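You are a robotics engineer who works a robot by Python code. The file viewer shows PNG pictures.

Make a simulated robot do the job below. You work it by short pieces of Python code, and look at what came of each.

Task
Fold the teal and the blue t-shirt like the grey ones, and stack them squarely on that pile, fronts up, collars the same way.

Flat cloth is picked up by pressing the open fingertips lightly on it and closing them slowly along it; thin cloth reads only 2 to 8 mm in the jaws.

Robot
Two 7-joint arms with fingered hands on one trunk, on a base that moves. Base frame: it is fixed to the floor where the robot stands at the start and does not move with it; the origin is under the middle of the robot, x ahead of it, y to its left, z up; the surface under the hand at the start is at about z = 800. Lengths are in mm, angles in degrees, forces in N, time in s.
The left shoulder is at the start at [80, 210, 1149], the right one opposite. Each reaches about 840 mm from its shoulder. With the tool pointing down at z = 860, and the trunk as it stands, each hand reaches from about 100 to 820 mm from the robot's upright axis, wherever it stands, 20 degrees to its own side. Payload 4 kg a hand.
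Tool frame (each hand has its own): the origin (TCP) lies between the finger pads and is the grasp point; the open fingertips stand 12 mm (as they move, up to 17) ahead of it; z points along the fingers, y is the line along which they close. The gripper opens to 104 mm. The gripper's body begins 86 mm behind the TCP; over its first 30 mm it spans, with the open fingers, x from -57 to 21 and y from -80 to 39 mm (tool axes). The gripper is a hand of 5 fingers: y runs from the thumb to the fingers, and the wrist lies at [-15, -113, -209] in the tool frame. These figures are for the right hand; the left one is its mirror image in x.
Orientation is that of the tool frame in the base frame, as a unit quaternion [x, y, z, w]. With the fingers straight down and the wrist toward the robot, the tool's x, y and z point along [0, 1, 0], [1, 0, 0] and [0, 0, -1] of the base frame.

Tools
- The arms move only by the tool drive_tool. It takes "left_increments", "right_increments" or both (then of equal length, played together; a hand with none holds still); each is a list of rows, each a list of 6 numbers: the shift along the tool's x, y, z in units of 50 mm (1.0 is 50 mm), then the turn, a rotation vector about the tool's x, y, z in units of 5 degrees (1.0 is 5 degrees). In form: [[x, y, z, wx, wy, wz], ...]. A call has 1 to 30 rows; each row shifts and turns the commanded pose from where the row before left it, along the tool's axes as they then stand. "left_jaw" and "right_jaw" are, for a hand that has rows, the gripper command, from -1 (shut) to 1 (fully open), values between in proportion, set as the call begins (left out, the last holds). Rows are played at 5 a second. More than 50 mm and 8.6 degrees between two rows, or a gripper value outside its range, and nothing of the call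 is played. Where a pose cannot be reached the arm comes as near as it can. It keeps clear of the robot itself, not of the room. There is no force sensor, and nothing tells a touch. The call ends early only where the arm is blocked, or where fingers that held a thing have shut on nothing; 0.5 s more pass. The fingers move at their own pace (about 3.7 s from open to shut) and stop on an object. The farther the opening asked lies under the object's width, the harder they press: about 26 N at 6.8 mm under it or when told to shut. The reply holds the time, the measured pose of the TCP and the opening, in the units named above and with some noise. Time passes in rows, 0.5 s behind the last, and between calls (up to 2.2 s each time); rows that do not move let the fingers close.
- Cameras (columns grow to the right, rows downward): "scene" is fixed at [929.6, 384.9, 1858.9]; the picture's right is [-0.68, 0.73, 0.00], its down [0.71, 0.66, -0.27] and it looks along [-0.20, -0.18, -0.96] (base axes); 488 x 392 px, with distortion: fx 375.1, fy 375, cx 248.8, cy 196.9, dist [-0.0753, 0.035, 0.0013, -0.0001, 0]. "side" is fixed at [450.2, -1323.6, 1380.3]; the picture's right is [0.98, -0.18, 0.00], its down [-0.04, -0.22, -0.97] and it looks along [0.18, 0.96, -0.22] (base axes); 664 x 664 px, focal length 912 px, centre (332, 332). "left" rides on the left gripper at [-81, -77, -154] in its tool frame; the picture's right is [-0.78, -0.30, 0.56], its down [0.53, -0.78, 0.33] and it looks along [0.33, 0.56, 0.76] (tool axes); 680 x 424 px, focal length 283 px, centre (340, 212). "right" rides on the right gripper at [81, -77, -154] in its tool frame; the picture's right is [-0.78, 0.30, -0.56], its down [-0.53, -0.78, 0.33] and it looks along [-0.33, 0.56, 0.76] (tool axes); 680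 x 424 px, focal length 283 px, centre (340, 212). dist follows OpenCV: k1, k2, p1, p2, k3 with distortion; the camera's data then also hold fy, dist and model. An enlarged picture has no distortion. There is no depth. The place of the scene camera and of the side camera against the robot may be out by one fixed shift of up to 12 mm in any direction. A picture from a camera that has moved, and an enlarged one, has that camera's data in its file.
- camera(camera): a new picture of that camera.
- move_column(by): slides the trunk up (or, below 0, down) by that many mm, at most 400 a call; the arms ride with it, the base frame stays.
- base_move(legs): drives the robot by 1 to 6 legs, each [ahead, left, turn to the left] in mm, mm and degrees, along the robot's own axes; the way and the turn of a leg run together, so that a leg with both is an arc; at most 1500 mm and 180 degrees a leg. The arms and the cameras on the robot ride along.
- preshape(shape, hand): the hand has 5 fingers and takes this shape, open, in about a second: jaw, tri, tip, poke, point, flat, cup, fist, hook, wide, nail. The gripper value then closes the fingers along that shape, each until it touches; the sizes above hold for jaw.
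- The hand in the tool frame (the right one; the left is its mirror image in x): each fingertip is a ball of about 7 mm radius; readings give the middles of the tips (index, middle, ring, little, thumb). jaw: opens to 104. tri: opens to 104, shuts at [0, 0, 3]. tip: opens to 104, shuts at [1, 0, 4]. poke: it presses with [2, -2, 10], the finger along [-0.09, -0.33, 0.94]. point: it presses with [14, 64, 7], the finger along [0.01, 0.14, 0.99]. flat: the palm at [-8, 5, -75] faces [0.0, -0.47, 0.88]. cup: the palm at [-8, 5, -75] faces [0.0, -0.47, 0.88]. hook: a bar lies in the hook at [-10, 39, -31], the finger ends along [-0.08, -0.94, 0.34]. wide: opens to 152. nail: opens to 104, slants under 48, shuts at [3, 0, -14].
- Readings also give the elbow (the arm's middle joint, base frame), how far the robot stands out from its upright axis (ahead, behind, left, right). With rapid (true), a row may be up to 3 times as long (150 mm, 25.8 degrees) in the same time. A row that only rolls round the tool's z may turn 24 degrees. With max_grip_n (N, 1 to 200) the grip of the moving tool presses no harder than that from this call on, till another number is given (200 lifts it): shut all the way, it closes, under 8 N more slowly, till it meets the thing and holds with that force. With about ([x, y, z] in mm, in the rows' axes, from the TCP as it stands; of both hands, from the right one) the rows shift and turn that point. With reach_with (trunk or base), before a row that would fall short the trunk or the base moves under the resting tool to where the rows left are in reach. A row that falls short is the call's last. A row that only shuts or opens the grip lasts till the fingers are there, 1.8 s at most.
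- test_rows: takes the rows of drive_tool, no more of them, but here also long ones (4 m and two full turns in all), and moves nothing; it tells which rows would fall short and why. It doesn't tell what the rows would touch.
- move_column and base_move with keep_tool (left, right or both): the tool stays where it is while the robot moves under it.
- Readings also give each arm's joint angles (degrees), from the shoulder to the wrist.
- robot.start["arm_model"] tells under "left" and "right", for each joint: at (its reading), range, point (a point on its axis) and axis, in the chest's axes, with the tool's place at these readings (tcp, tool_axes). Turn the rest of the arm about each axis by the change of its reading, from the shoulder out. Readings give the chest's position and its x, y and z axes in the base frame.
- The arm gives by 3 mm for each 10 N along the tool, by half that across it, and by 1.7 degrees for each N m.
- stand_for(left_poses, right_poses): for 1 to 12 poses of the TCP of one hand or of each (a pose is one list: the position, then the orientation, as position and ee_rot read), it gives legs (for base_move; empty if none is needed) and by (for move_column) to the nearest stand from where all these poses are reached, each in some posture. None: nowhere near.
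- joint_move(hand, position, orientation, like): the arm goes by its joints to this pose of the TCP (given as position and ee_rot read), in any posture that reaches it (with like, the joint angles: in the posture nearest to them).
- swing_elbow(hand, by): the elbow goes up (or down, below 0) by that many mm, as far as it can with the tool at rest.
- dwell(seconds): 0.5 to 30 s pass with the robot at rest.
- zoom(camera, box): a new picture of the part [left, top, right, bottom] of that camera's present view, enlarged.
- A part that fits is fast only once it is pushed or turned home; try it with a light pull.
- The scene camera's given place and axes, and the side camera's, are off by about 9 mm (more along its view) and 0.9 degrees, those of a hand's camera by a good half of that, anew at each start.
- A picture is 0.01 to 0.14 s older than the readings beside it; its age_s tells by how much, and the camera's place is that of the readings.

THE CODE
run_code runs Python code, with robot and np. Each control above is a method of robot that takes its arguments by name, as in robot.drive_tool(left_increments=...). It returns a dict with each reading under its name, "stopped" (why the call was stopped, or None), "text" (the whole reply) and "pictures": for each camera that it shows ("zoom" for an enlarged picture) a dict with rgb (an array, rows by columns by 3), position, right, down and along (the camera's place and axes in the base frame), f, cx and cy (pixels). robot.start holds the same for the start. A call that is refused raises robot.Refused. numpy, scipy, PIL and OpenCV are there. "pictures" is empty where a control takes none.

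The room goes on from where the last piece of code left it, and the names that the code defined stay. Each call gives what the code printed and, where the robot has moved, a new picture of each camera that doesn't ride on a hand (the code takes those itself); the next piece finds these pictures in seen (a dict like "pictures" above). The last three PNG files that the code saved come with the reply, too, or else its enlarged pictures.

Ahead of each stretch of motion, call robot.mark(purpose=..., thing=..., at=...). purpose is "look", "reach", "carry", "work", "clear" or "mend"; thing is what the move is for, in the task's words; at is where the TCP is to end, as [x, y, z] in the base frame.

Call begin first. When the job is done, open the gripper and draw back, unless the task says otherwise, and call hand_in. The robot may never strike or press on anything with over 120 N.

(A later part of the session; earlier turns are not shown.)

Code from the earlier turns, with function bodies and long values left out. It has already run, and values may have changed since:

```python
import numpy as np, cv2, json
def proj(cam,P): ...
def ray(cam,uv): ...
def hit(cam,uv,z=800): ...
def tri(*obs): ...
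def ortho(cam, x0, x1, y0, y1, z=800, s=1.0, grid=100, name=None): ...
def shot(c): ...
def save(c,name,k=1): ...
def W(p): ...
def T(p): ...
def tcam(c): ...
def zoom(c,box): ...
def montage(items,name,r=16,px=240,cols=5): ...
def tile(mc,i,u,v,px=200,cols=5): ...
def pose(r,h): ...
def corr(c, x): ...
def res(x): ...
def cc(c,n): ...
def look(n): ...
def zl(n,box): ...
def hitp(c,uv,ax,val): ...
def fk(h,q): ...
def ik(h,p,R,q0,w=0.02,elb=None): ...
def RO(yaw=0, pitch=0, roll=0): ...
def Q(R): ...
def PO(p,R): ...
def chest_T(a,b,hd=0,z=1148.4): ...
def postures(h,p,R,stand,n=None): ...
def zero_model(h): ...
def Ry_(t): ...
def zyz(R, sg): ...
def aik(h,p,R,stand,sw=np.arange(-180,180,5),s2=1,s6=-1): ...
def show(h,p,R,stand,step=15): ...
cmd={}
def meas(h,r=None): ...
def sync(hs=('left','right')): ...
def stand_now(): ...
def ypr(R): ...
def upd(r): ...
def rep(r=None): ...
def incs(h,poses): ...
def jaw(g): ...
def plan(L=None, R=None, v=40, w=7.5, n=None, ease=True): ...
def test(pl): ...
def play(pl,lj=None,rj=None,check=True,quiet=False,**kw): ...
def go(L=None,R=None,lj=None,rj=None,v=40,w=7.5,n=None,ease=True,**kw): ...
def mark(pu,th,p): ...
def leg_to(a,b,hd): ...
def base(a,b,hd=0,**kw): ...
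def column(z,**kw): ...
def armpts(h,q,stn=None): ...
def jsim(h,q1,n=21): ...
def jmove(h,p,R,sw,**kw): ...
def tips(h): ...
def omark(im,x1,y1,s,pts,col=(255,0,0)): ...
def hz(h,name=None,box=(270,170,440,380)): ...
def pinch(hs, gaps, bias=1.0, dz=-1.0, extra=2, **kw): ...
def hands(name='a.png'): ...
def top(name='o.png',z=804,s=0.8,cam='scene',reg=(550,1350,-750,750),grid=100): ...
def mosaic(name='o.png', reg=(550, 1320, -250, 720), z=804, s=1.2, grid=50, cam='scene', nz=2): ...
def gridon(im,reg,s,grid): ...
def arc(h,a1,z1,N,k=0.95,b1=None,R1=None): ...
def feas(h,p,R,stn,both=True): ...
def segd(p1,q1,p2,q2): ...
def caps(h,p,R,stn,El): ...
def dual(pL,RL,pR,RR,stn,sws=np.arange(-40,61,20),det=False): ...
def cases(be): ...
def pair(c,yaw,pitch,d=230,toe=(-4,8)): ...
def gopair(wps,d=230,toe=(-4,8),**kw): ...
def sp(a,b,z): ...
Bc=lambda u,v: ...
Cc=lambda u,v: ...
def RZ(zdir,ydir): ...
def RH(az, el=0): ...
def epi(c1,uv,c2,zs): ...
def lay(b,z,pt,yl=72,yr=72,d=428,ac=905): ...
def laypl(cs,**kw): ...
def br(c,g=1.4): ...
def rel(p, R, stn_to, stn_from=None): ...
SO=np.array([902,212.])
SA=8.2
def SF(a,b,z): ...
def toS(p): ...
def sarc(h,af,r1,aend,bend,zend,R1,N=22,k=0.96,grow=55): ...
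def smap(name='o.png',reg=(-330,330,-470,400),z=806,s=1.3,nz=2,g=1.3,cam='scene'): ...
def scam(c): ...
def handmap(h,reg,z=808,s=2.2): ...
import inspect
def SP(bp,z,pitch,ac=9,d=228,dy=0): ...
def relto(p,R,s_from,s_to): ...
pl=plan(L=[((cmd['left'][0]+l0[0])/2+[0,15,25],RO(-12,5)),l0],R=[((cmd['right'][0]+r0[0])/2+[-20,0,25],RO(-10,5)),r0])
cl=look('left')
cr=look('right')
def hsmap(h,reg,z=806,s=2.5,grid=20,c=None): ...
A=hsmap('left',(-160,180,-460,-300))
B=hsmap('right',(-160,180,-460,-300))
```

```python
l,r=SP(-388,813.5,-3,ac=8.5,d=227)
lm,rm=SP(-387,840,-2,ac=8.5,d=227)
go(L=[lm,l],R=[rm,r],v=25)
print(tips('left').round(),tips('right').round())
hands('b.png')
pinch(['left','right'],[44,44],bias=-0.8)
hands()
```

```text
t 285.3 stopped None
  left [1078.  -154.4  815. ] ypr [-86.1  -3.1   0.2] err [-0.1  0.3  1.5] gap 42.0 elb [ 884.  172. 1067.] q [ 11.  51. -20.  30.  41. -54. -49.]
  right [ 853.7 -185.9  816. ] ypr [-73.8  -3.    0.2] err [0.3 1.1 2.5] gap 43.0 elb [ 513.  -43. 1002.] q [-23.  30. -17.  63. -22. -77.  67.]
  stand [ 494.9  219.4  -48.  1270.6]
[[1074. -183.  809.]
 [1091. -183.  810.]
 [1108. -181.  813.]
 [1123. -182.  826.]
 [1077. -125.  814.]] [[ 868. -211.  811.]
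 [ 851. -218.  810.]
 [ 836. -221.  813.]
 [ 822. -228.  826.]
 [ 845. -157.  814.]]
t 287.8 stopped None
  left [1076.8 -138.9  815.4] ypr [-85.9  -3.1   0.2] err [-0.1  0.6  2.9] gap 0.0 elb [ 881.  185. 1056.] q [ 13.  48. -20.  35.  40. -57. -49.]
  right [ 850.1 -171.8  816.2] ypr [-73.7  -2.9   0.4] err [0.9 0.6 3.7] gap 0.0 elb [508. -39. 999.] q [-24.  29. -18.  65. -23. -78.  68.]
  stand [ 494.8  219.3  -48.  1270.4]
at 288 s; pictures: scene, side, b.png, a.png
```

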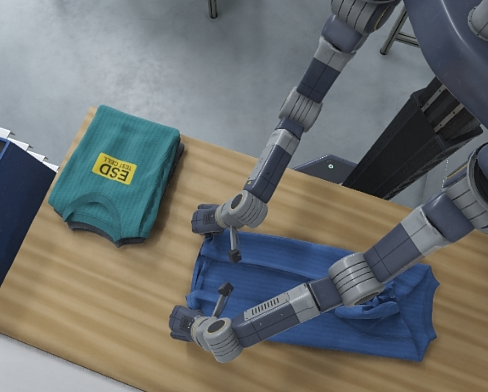

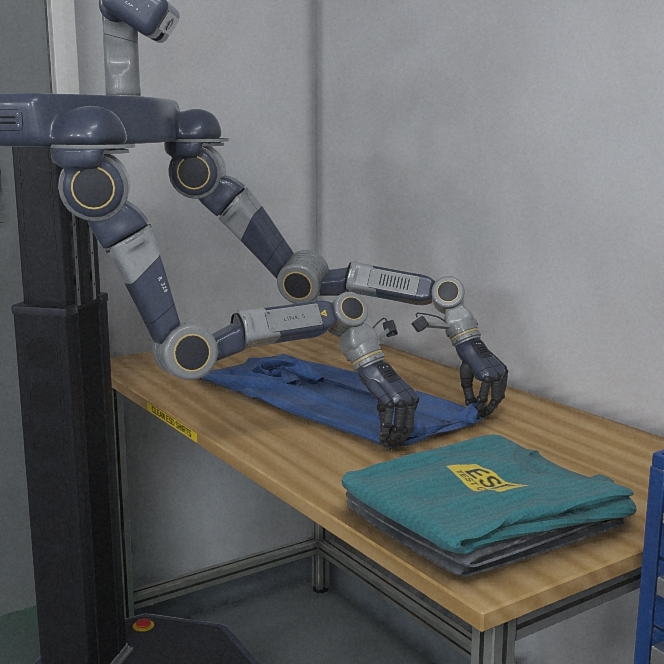

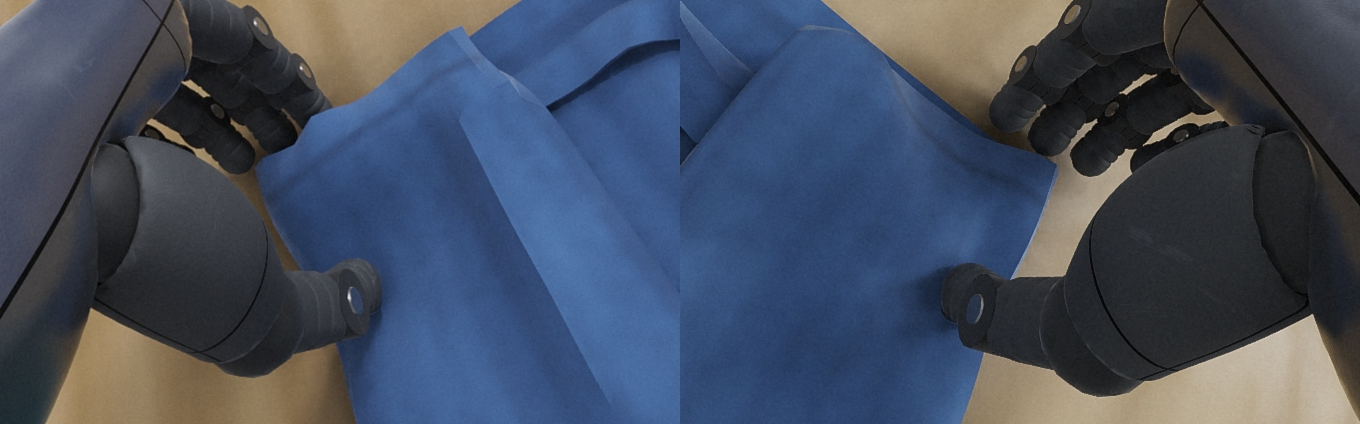

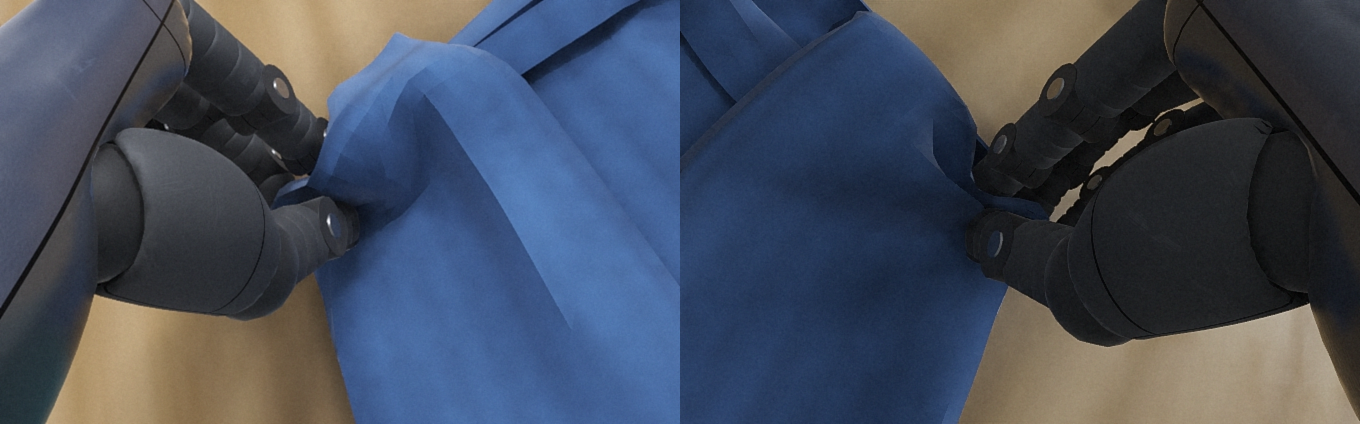

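```python
mark('work','blue t-shirt, hem-to-shoulder fold',SF(5,-60,836))
print(toS(cmd['left'][0]),toS(cmd['right'][0]))
wps=[SP(-368,870,2,ac=8,d=229),SP(-362,1000,12,ac=7,d=230),SP(-372,1130,19,ac=6,d=230),SP(-385,1225,22,ac=5,d=230)]
pl=plan(L=[w[0] for w in wps],R=[w[1] for w in wps],v=32)
print(len(pl['left']),test(pl))
play(pl)
smap(); hands()
```

```text
[ 123.1 -372.9] [-107.1 -373. ]
15 every row is in reach
t 291.9 stopped None
  left [1074.5 -152.6 1225. ] ypr [-85.6  21.9  -0.3] err [-1.1 -0.6  0. ] gap 0.0 elb [ 944.  170. 1144.] q [ 18.  69. -11.  70.  50. -87. -26.]
  right [ 847.8 -184.3 1225.3] ypr [-74.   22.1   0.1] err [-0.3  0.4  0.3] gap 0.0 elb [ 644.   -9. 1108.] q [ -42.   61.   -3.   89.  -55. -108.   31.]
  stand [ 494.9  219.4  -48.  1270.7]
at 292 s; pictures: scene, side, o.png, a.png
```

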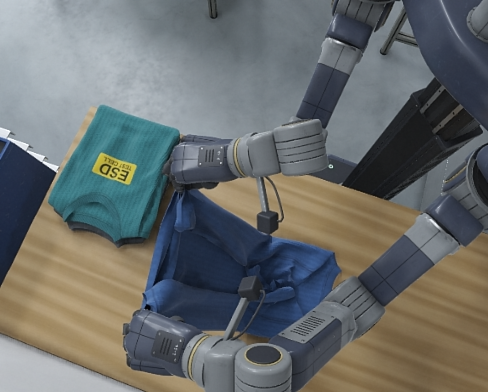

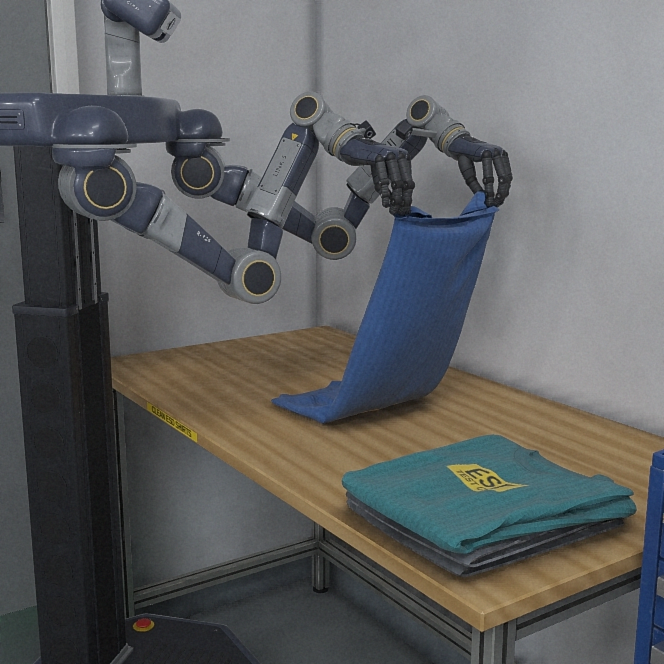

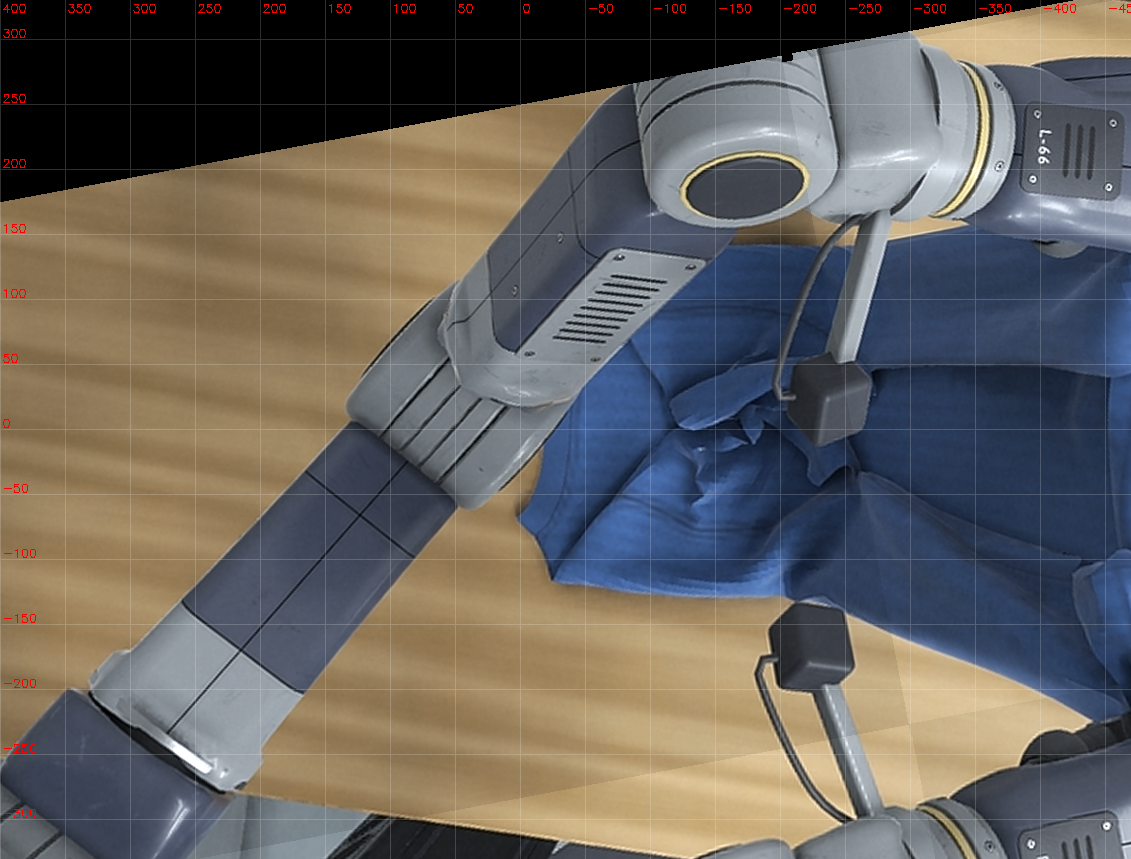

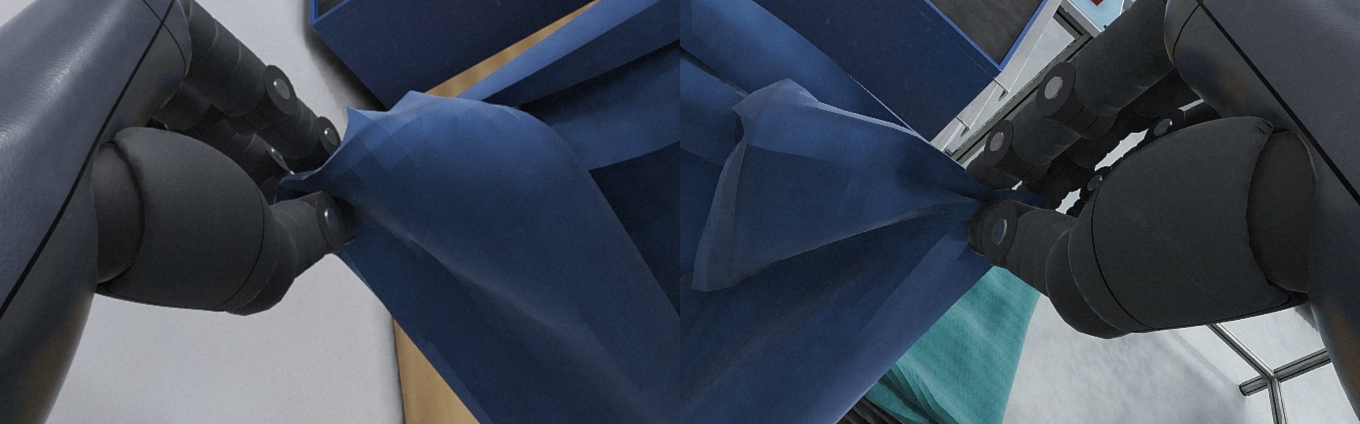

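```python
bf=-352; wps=[SP(-388,1165,22,ac=4,d=230),SP(-365,1112,22,ac=4,d=230)]
for th in(15,30,45,60,75,90):
    t=np.radians(th); r=(300-11*th/90)*(1-0.1*np.sin(2*t))
    wps.append(SP(bf+r*np.sin(t),810+r*np.cos(t)+26*th/90,22-10*th/90,ac=4+8*np.sin(t),d=230,dy=-1.5*th/90))
for w in wps: print(toS(w[0][0]),w[0][0][2].round())
pl=plan(L=[w[0] for w in wps],R=[w[1] for w in wps],v=30)
print(len(pl['left']),test(pl))
play(pl)
smap(); hands()
```

```text
[ 119. -388.] 1165.0
[ 119. -365.] 1112.0
[ 121.1 -279.2] 1088.0
[ 123.  -217.7] 1053.0
[ 124.6 -166.1] 1010.0
[ 125.9 -122.5] 961.0
[126.7 -87.6] 903.0
[127. -66.] 836.0
20 every row is in reach
t 298.1 stopped None
  left [1037.4  164.5  836.8] ypr [-87.4  12.2   0.3] err [ 0.3 -0.3  0.8] gap 0.0 elb [750. 384. 986.] q [ 98.  20. -62.  83.  66. -81. -79.]
  right [808.4 139.1 836.3] ypr [-75.1  12.    0.2] err [-0.2  1.1  0.3] gap 0.0 elb [ 492.  132. 1011.] q [ -94.   34.   19.   55.  -58. -100.  103.]
  stand [ 494.8  219.3  -48.  1270.6]
at 299 s; pictures: scene, side, o.png, a.png
```

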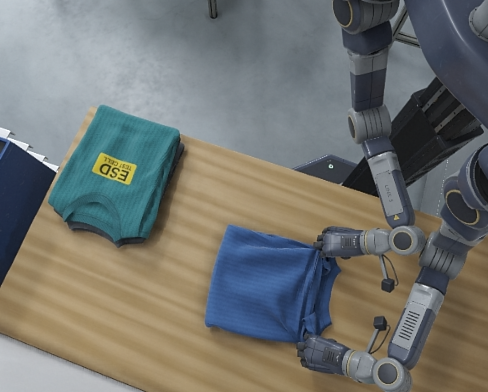

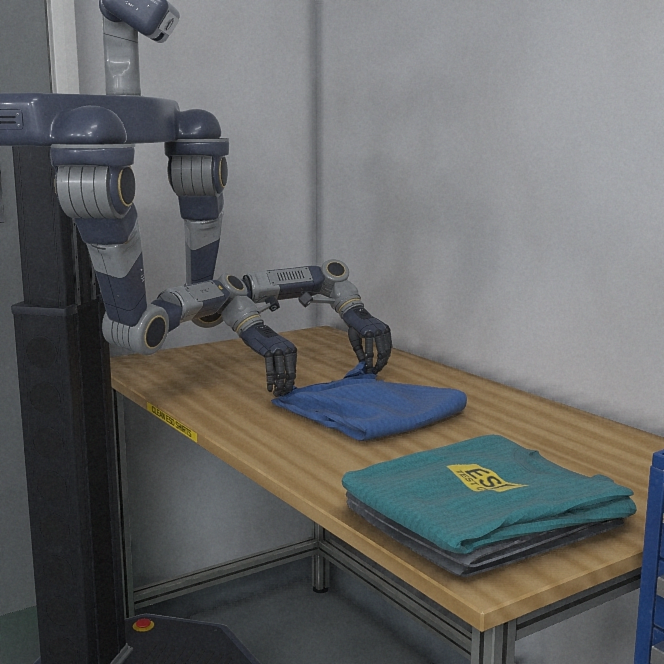

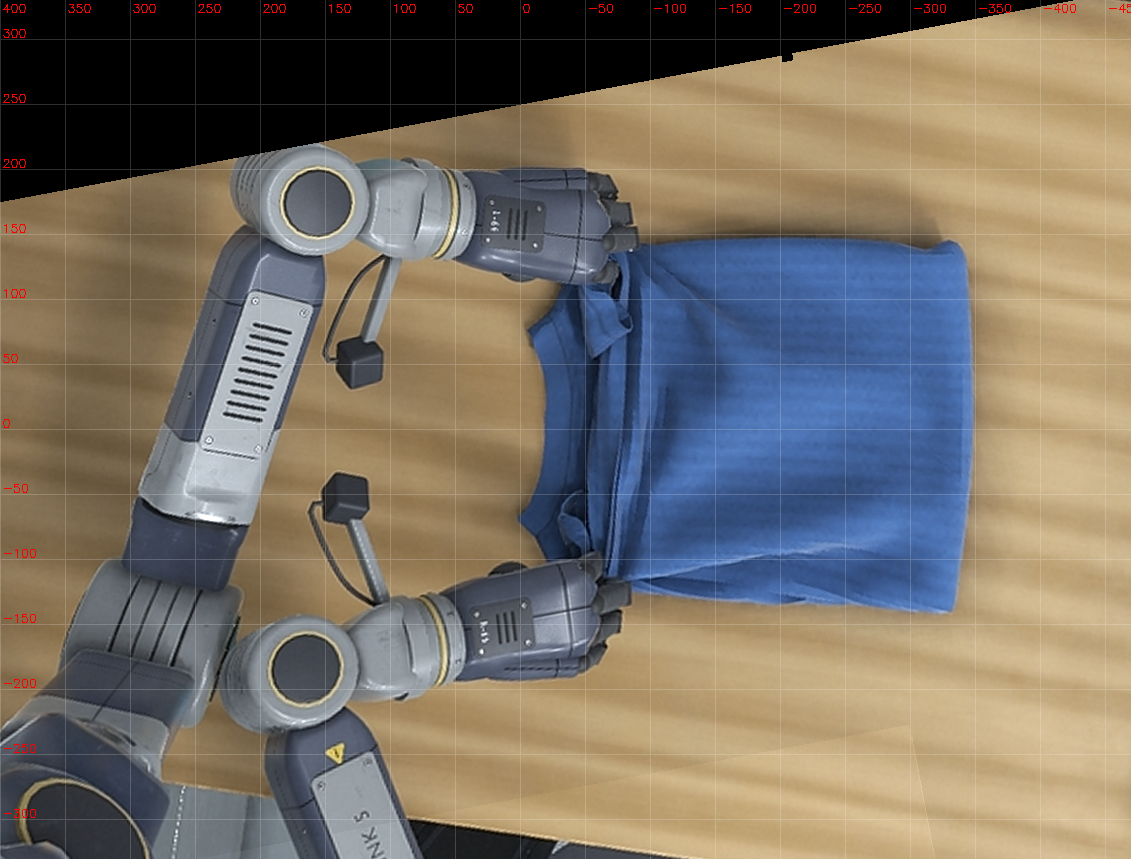

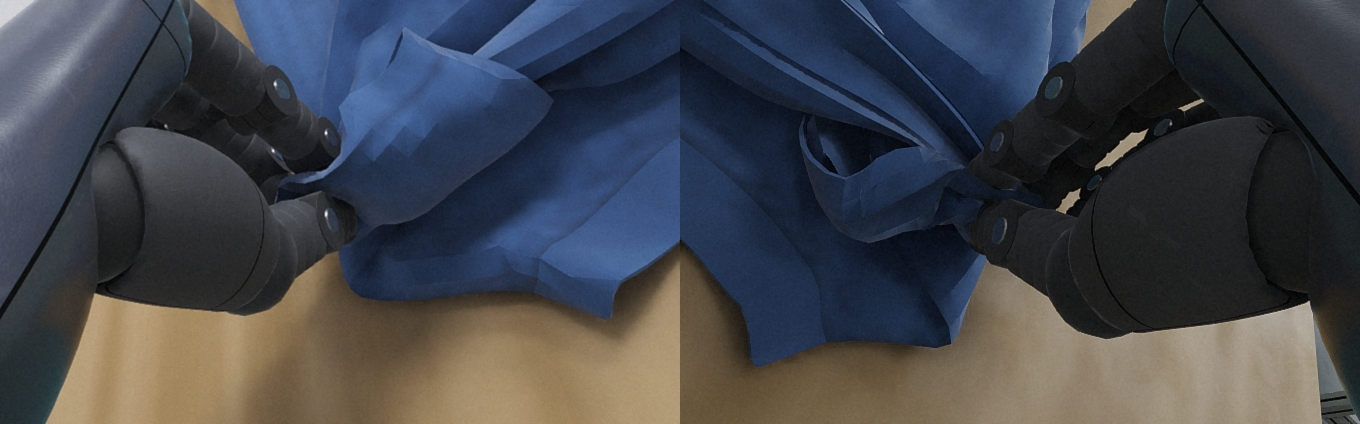

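```python
smap(reg=(-200,200,-380,60),s=2.4,z=820,nz=3)
a=look('left');b=look('right');save(np.clip(np.hstack([a['rgb'],b['rgb']])*1.3,0,255).astype(np.uint8),'a.png')
c=zl('side',[255,330,485,460]); save(np.clip(c['rgb']*1.3,0,255).astype(np.uint8),'d.png',1.5)
```

```text
at 299 s; pictures: o.png, a.png, d.png
```

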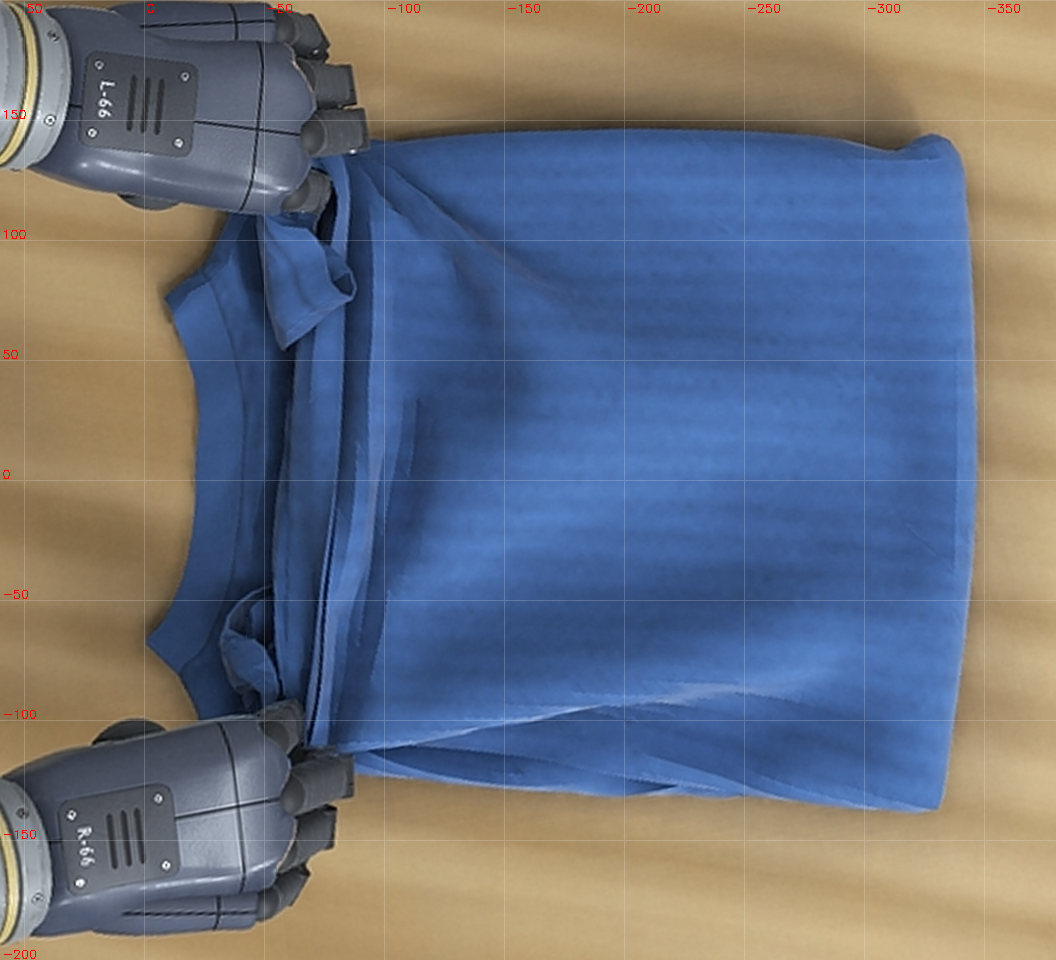

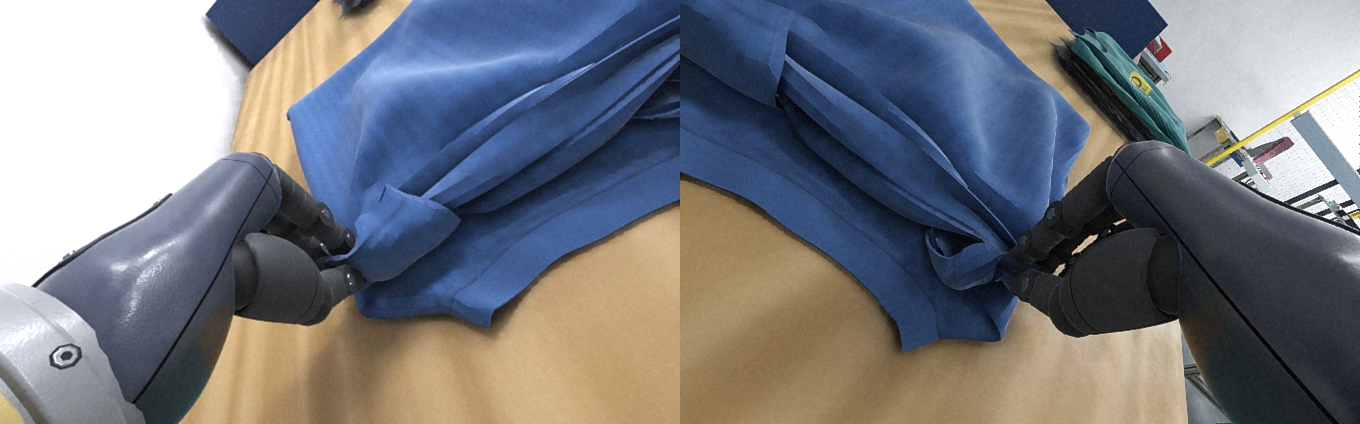

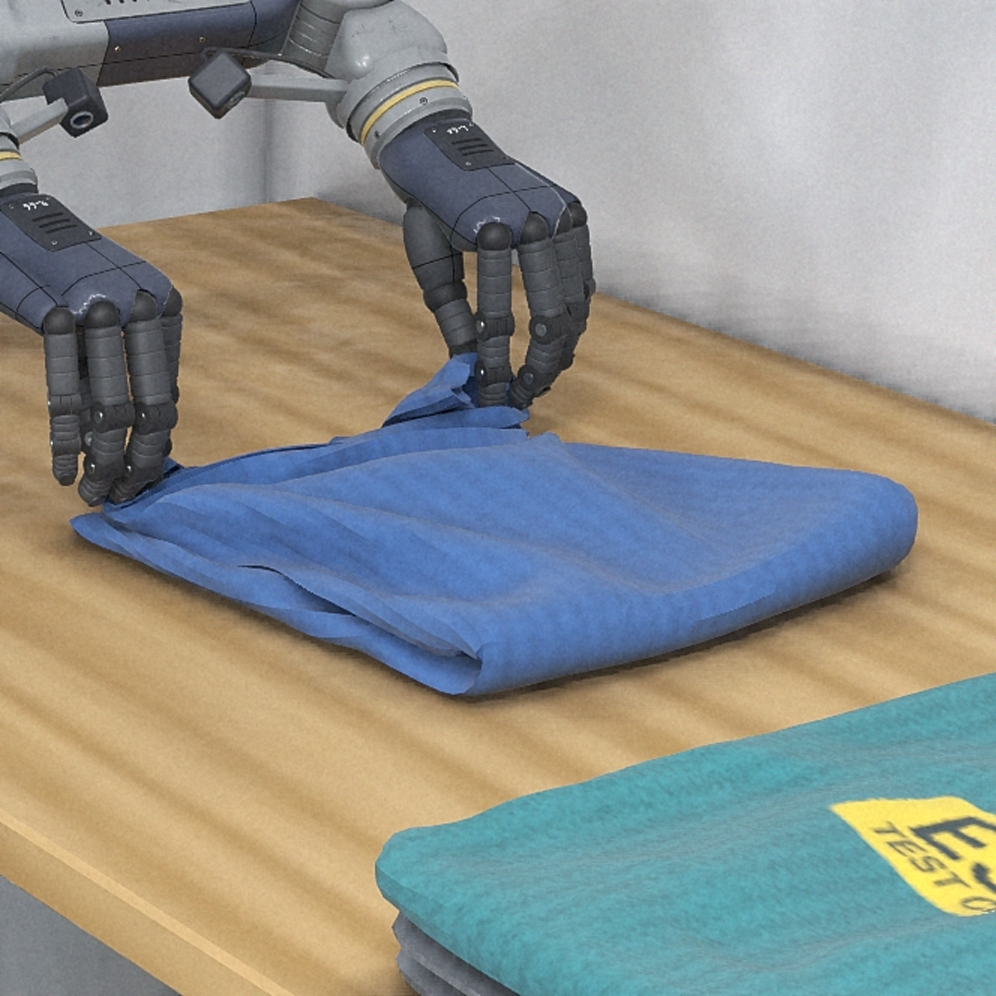

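```python
mark('clear','blue t-shirt',SF(10,-150,920))
k=dict(ac=12,d=230,dy=-1.5)
wps=[SP(-70,835,12,**k),SP(-64,833,10,**k),SP(-48,830,6,**k),SP(-25,828,2,**k),SP(-3,827,-2,**k)]
pl=plan(L=[w[0] for w in wps],R=[w[1] for w in wps],v=9,n=10)
print(test(pl))
for h in pl: print(h,[tuple(np.round(np.r_[toS(p),p[2]])) for p,_ in pl[h]])
play(pl,lj=32,rj=32)
hands()
```

```text
every row is in reach
left [(np.float64(127.0), np.float64(-71.0), np.float64(836.0)), (np.float64(127.0), np.float64(-70.0), np.float64(834.0)), (np.float64(127.0), np.float64(-61.0), np.float64(832.0)), (np.float64(127.0), np.float64(-52.0), np.float64(830.0)), (np.float64(127.0), np.float64(-43.0), np.float64(829.0)), (np.float64(127.0), np.float64(-35.0), np.float64(828.0)), (np.float64(127.0), np.float64(-26.0), np.float64(828.0)), (np.float64(127.0), np.float64(-17.0), np.float64(827.0)), (np.float64(127.0), np.float64(-10.0), np.float64(827.0)), (np.float64(127.0), np.float64(-6.0), np.float64(827.0))]
right [(np.float64(-103.0), np.float64(-65.0), np.float64(836.0)), (np.float64(-103.0), np.float64(-64.0), np.float64(834.0)), (np.float64(-103.0), np.float64(-55.0), np.float64(832.0)), (np.float64(-103.0), np.float64(-46.0), np.float64(830.0)), (np.float64(-103.0), np.float64(-37.0), np.float64(829.0)), (np.float64(-103.0), np.float64(-29.0), np.float64(828.0)), (np.float64(-103.0), np.float64(-20.0), np.float64(828.0)), (np.float64(-103.0), np.float64(-11.0), np.float64(827.0)), (np.float64(-103.0), np.float64(-4.0), np.float64(827.0)), (np.float64(-103.0), np.float64(0.0), np.float64(827.0))]
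t 301.2 stopped None
  left [1028.9  223.9  827.8] ypr [-87.3  -2.   -0.1] err [ 0.4 -0.2  0.8] gap 32.8 elb [750. 400. 990.] q [104.  22. -67.  88.  54. -87. -74.]
  right [800.3 198.5 827.5] ypr [-75.2  -2.2   0. ] err [0.3 1.2 0.5] gap 31.9 elb [ 495.  149. 1020.] q [-97.  37.  23.  56. -47. -99. 103.]
  stand [ 494.9  219.4  -48.  1270.3]
at 301 s; pictures: scene, side, a.png
```

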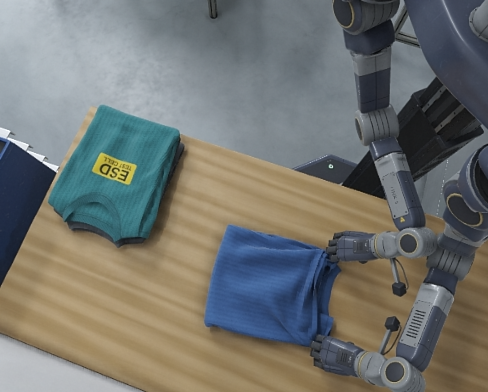

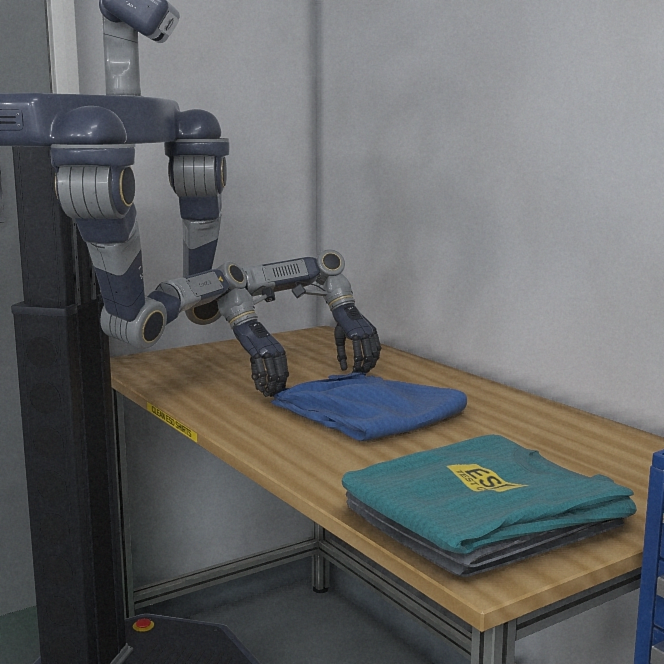

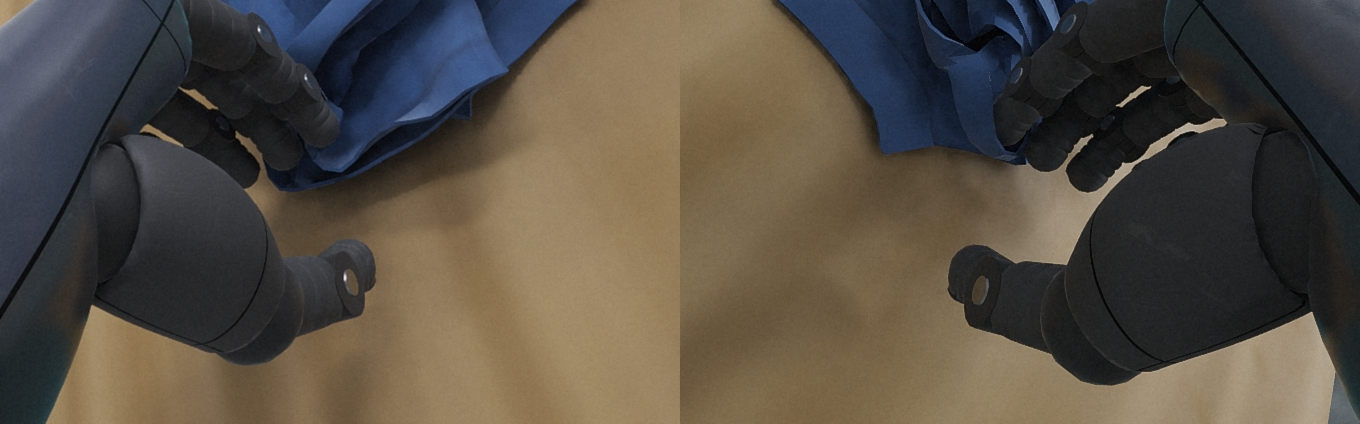

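```python
wps=[SP(6,838,-3,**k),SP(4,875,-2,**k),SP(-10,905,0,**k)]
go(L=[w[0] for w in wps],R=[w[1] for w in wps],v=25,lj=42,rj=42)
smap(reg=(-200,200,-380,60),s=2.4,z=820,nz=3)
a=look('left');b=look('right');save(np.clip(np.hstack([a['rgb'],b['rgb']])*1.3,0,255).astype(np.uint8),'a.png')
c=zl('side',[255,330,485,460]); save(np.clip(c['rgb']*1.3,0,255).astype(np.uint8),'d.png',1.5)
```

```text
NOT PLAYED: right hand would fall short: row 3, 4 (row 3: the arm would meet the other arm; short by 20.0 mm and 1.0 degrees; the last pose is in reach with the trunk moved by 100.0 mm; with reach_with the robot looks for a place from which the rows are in reach)
Traceback (most recent call last):
  File "code99", line 2, in <module>
    go(L=[w[0] for w in wps],R=[w[1] for w in wps],v=25,lj=42,rj=42)
    ~~^^^^^^^^^^^^^^^^^^^^^^^^^^^^^^^^^^^^^^^^^^^^^^^^^^^^^^^^^^^^^^
  File "code13", line 70, in go
    def go(L=None,R=None,lj=None,rj=None,v=40,w=7.5,n=None,ease=True,**kw): return play(plan(L,R,v,w,n,ease),lj,rj,**kw)
                                                                                   ~~~~^^^^^^^^^^^^^^^^^^^^^^^^^^^^^^^^^
  File "code13", line 58, in play
    if 'short' in tx: print('NOT PLAYED:',tx); raise RuntimeError('short')
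                                               ^^^^^^^^^^^^^^^^^^^^^^^^^^^
RuntimeError: short
at 301 s; pictures: scene, side
```

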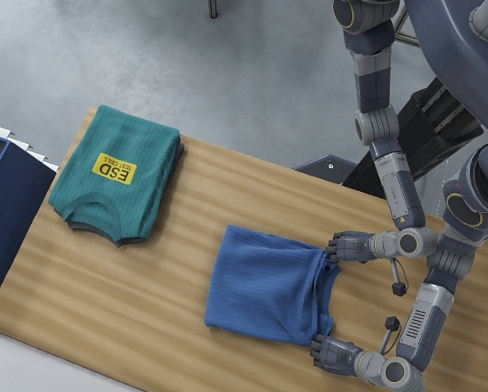

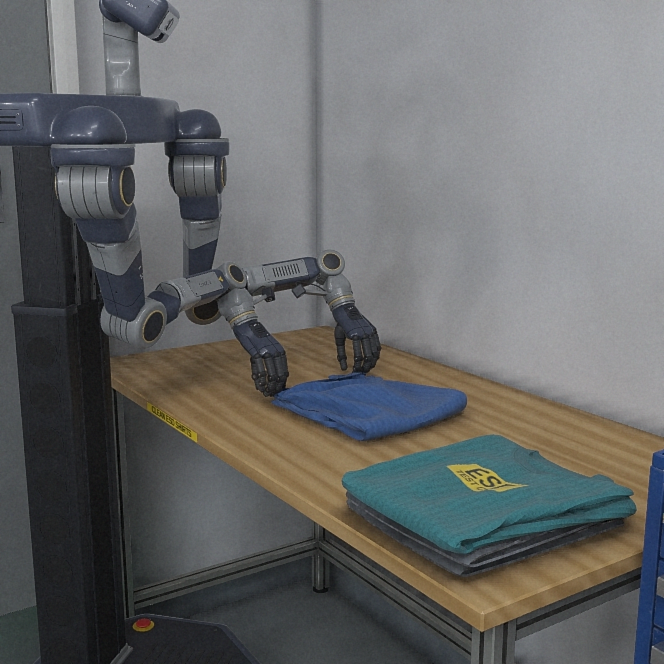

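```python
for nm,ww in{'A':[(0,838,-6),(-4,870,-9),(-30,905,-8)],'B':[(-2,840,-6),(-15,875,-10),(-60,910,-8)],'C':[(2,838,-8),(0,870,-14),(-40,910,-12)]}.items():
    wps=[SP(*w,**k) for w in ww]
    print(nm,test(plan(L=[w[0] for w in wps],R=[w[1] for w in wps],v=25)))
```

```text
A every row is in reach
B every row is in reach
C every row is in reach
at 301 s; pictures: scene, side
```

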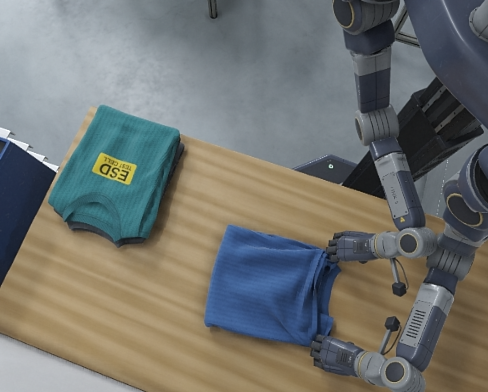

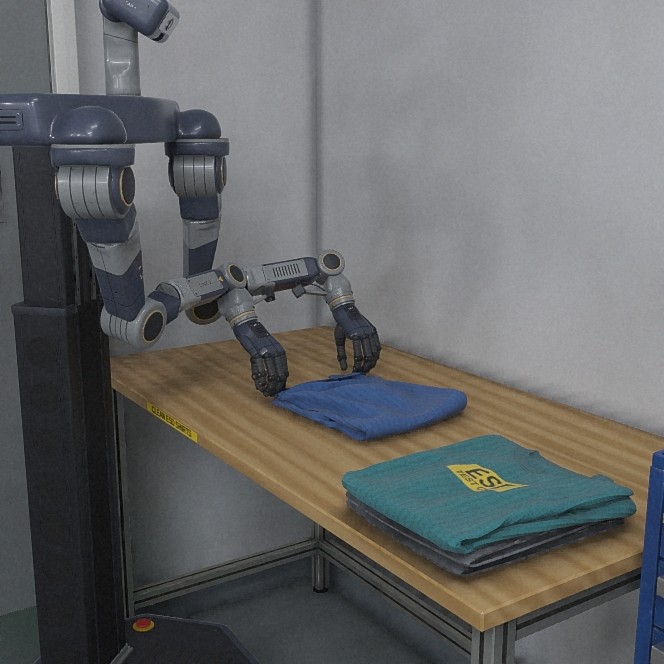

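```python
wps=[SP(*w,**k) for w in [(0,838,-6),(-4,870,-9),(-30,905,-8)]]
go(L=[w[0] for w in wps],R=[w[1] for w in wps],v=25,lj=42,rj=42)
smap(reg=(-200,200,-380,60),s=2.4,z=820,nz=3)
a=look('left');b=look('right');save(np.clip(np.hstack([a['rgb'],b['rgb']])*1.3,0,255).astype(np.uint8),'a.png')
c=zl('side',[255,330,485,460]); save(np.clip(c['rgb']*1.3,0,255).astype(np.uint8),'d.png',1.5)
```

```text
t 302.7 stopped None
  left [1032.9  197.1  906.4] ypr [-87.3  -8.2   0.1] err [ 0.5 -0.4  1.4] gap 41.2 elb [ 798.  400. 1003.] q [ 88.  29. -57.  98.  51. -97. -56.]
  right [803.8 170.6 906. ] ypr [-75.2  -7.9  -0.2] err [-0.1  0.   1. ] gap 40.9 elb [ 504.  146. 1022.] q [ -94.   38.   24.   73.  -45. -109.   88.]
  stand [ 494.8  219.3  -48.  1270.5]
at 303 s; pictures: scene, side, o.png, a.png, d.png
```

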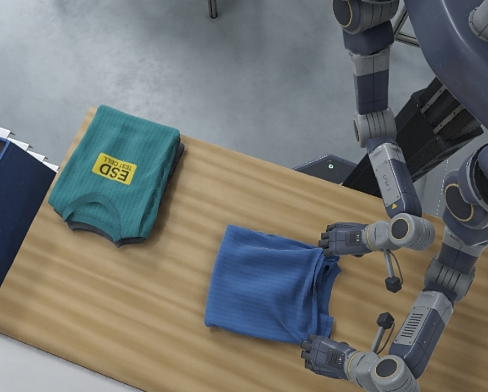

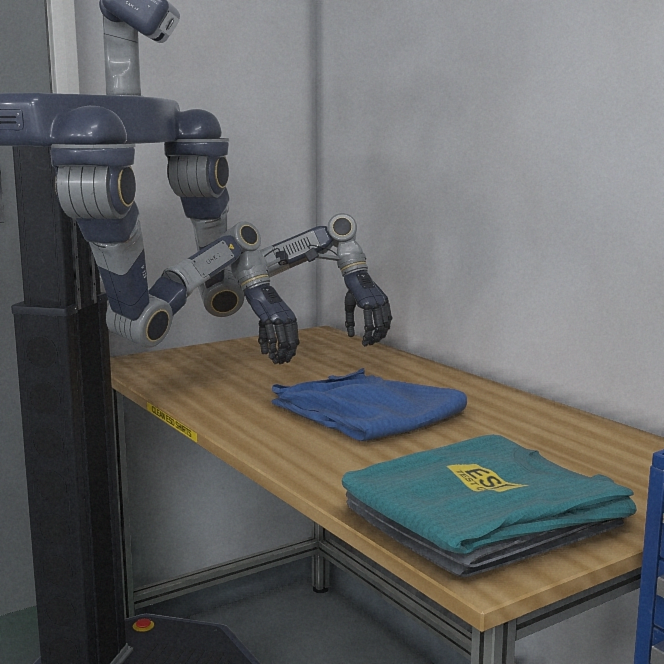

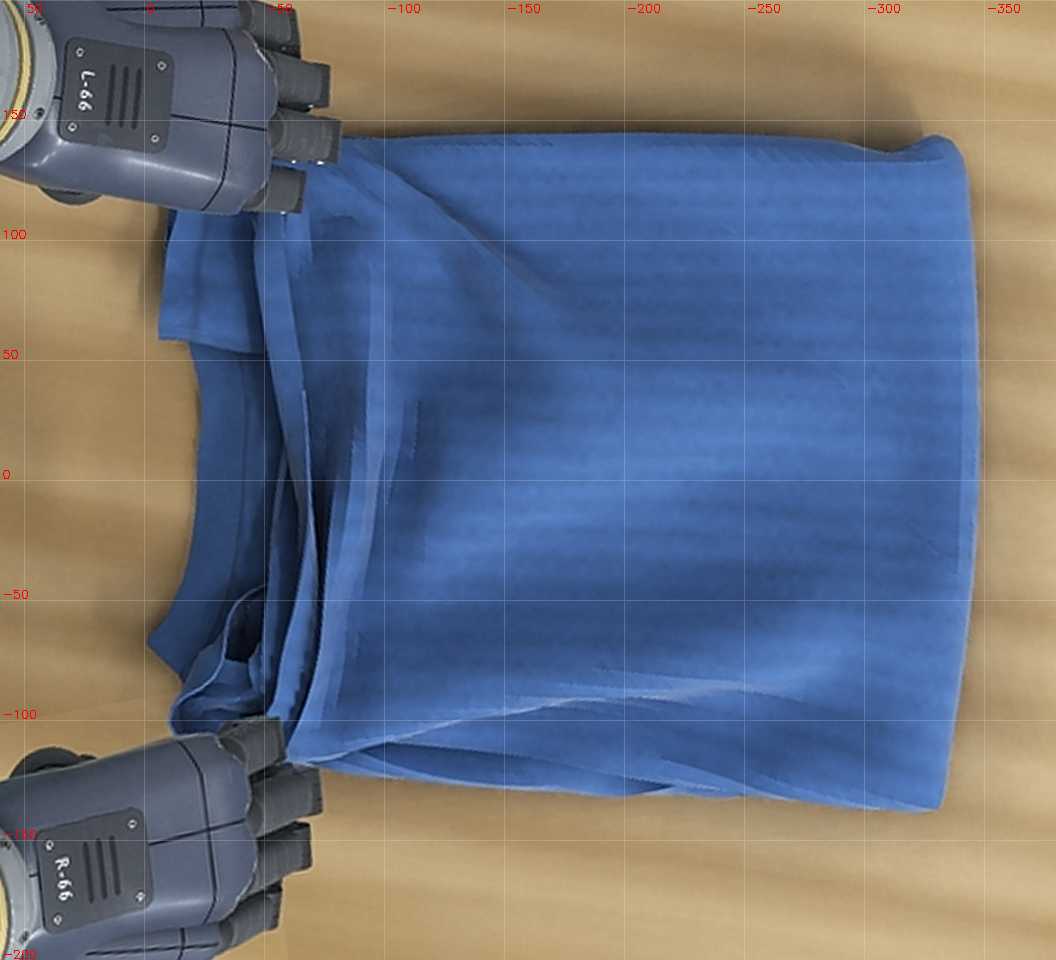

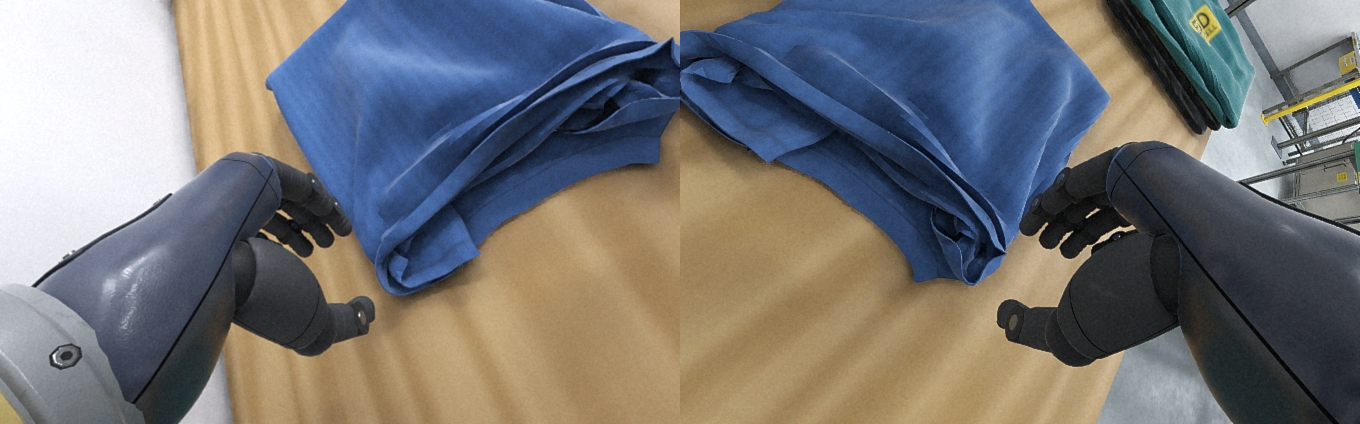

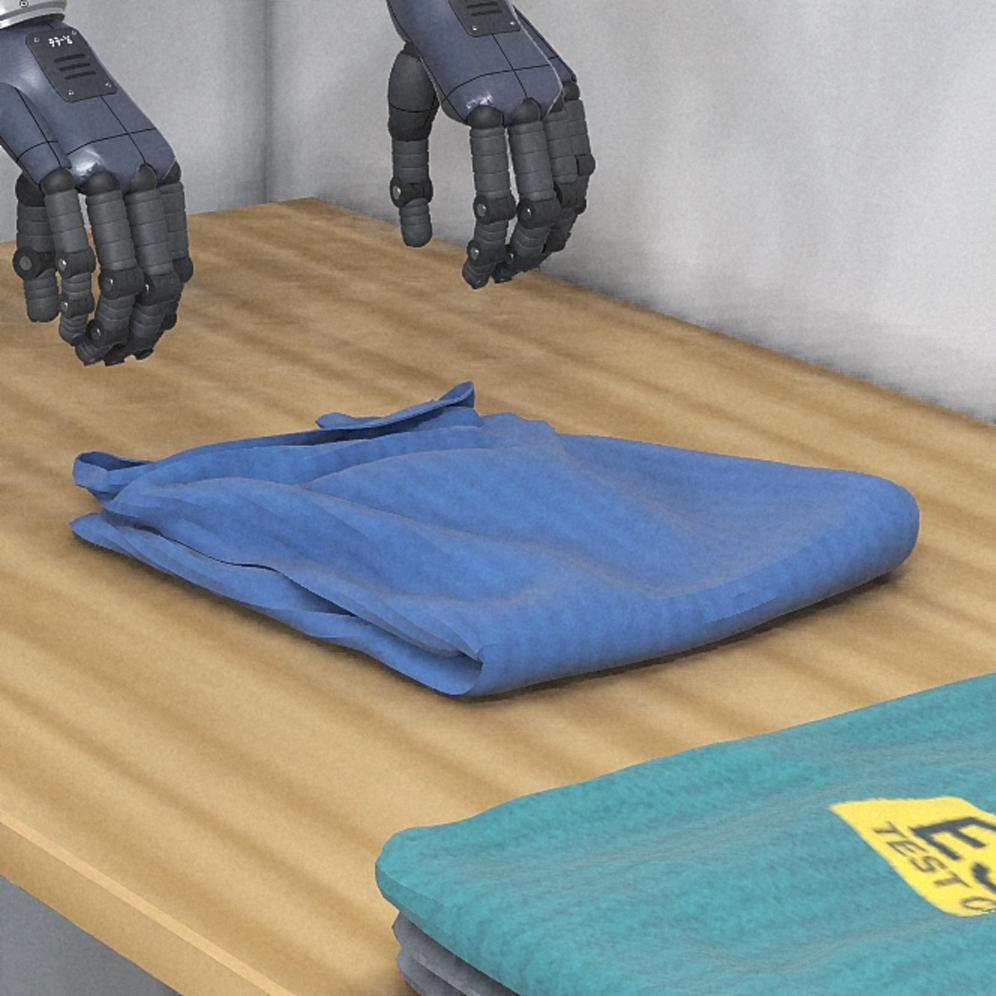

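```python
import cv2
from scipy.ndimage import uniform_filter, gaussian_filter
def toSc(c):
    t=np.radians(SA); Rs=np.array([[np.cos(t),-np.sin(t),0],[np.sin(t),np.cos(t),0],[0,0,1]])
    c=dict(c); c['position']=(c['position']-np.r_[SO,0])@Rs
    for k_ in('right','down','along'): c[k_]=c[k_]@Rs
    return c
def sweep(cams,reg,zs,s=1.0,win=15):
    sc=[]
    for z in zs:
        ims=[]
        for c in cams:
            g=ortho(c,*reg,z=z,s=s,grid=0).astype(float).sum(2); v=g>0
            g=gaussian_filter(np.log(g+20),0.8); g=g-gaussian_filter(g,5); ims.append((g,v))
        tot=0;n=0
        for i in range(len(ims)):
            for j in range(i):
                a,b=ims[i][0],ims[j][0]; v=uniform_filter((ims[i][1]&ims[j][1]).astype(float),win+10)>0.99
                ncc=uniform_filter(a*b,win)/np.sqrt(uniform_filter(a*a,win)*uniform_filter(b*b,win)+1e-10)
                tot=tot+ncc*v;n=n+v
        sc.append(tot/np.maximum(n,1))
    sc=np.array(sc); return np.array(zs)[sc.argmax(0)],sc.max(0)
cs=zl('scene',[190,210,360,360]); cams=[toSc(cs),toSc(look('left')),toSc(look('right'))]
reg=(-160,170,-370,30)
Z,Q=sweep(cams,reg,np.arange(798,870,2.))
im=cv2.applyColorMap(np.clip((Z-798)/72*255,0,255).astype(np.uint8),cv2.COLORMAP_JET)[...,::-1].copy(); im[Q<0.45]=0
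save(gridon(cv2.resize(im,None,fx=2.4,fy=2.4,interpolation=cv2.INTER_NEAREST),reg,2.4,50),'o.png')
for ap in(120,80,40,0,-40,-80,-110):
    print(ap,[ (int(Z[170-ap,30-bp]) if Q[170-ap,30-bp]>0.45 else 0) for bp in range(-10,-350,-20)])
save(np.clip(np.hstack([zl('left',[340,20,680,320])['rgb'],zl('right',[0,20,340,320])['rgb']])*1.4,0,255).astype(np.uint8),'a.png')
```

```text
120 [0, 0, 0, 0, 850, 0, 830, 822, 822, 822, 828, 832, 846, 834, 838, 842, 840]
80 [0, 820, 0, 0, 0, 834, 0, 868, 0, 0, 832, 820, 820, 822, 826, 830, 830]
40 [0, 802, 868, 0, 0, 0, 868, 844, 852, 856, 852, 822, 820, 0, 808, 824, 828]
0 [0, 798, 0, 0, 0, 844, 0, 852, 848, 838, 832, 828, 822, 868, 824, 0, 834]
-40 [0, 800, 0, 0, 0, 836, 830, 824, 828, 824, 828, 836, 828, 828, 840, 844, 834]
-80 [806, 842, 0, 0, 846, 844, 852, 852, 850, 848, 850, 842, 844, 840, 838, 842, 838]
-110 [0, 0, 818, 846, 848, 0, 830, 0, 828, 834, 834, 828, 830, 838, 838, 844, 838]
at 303 s; pictures: o.png, a.png
```

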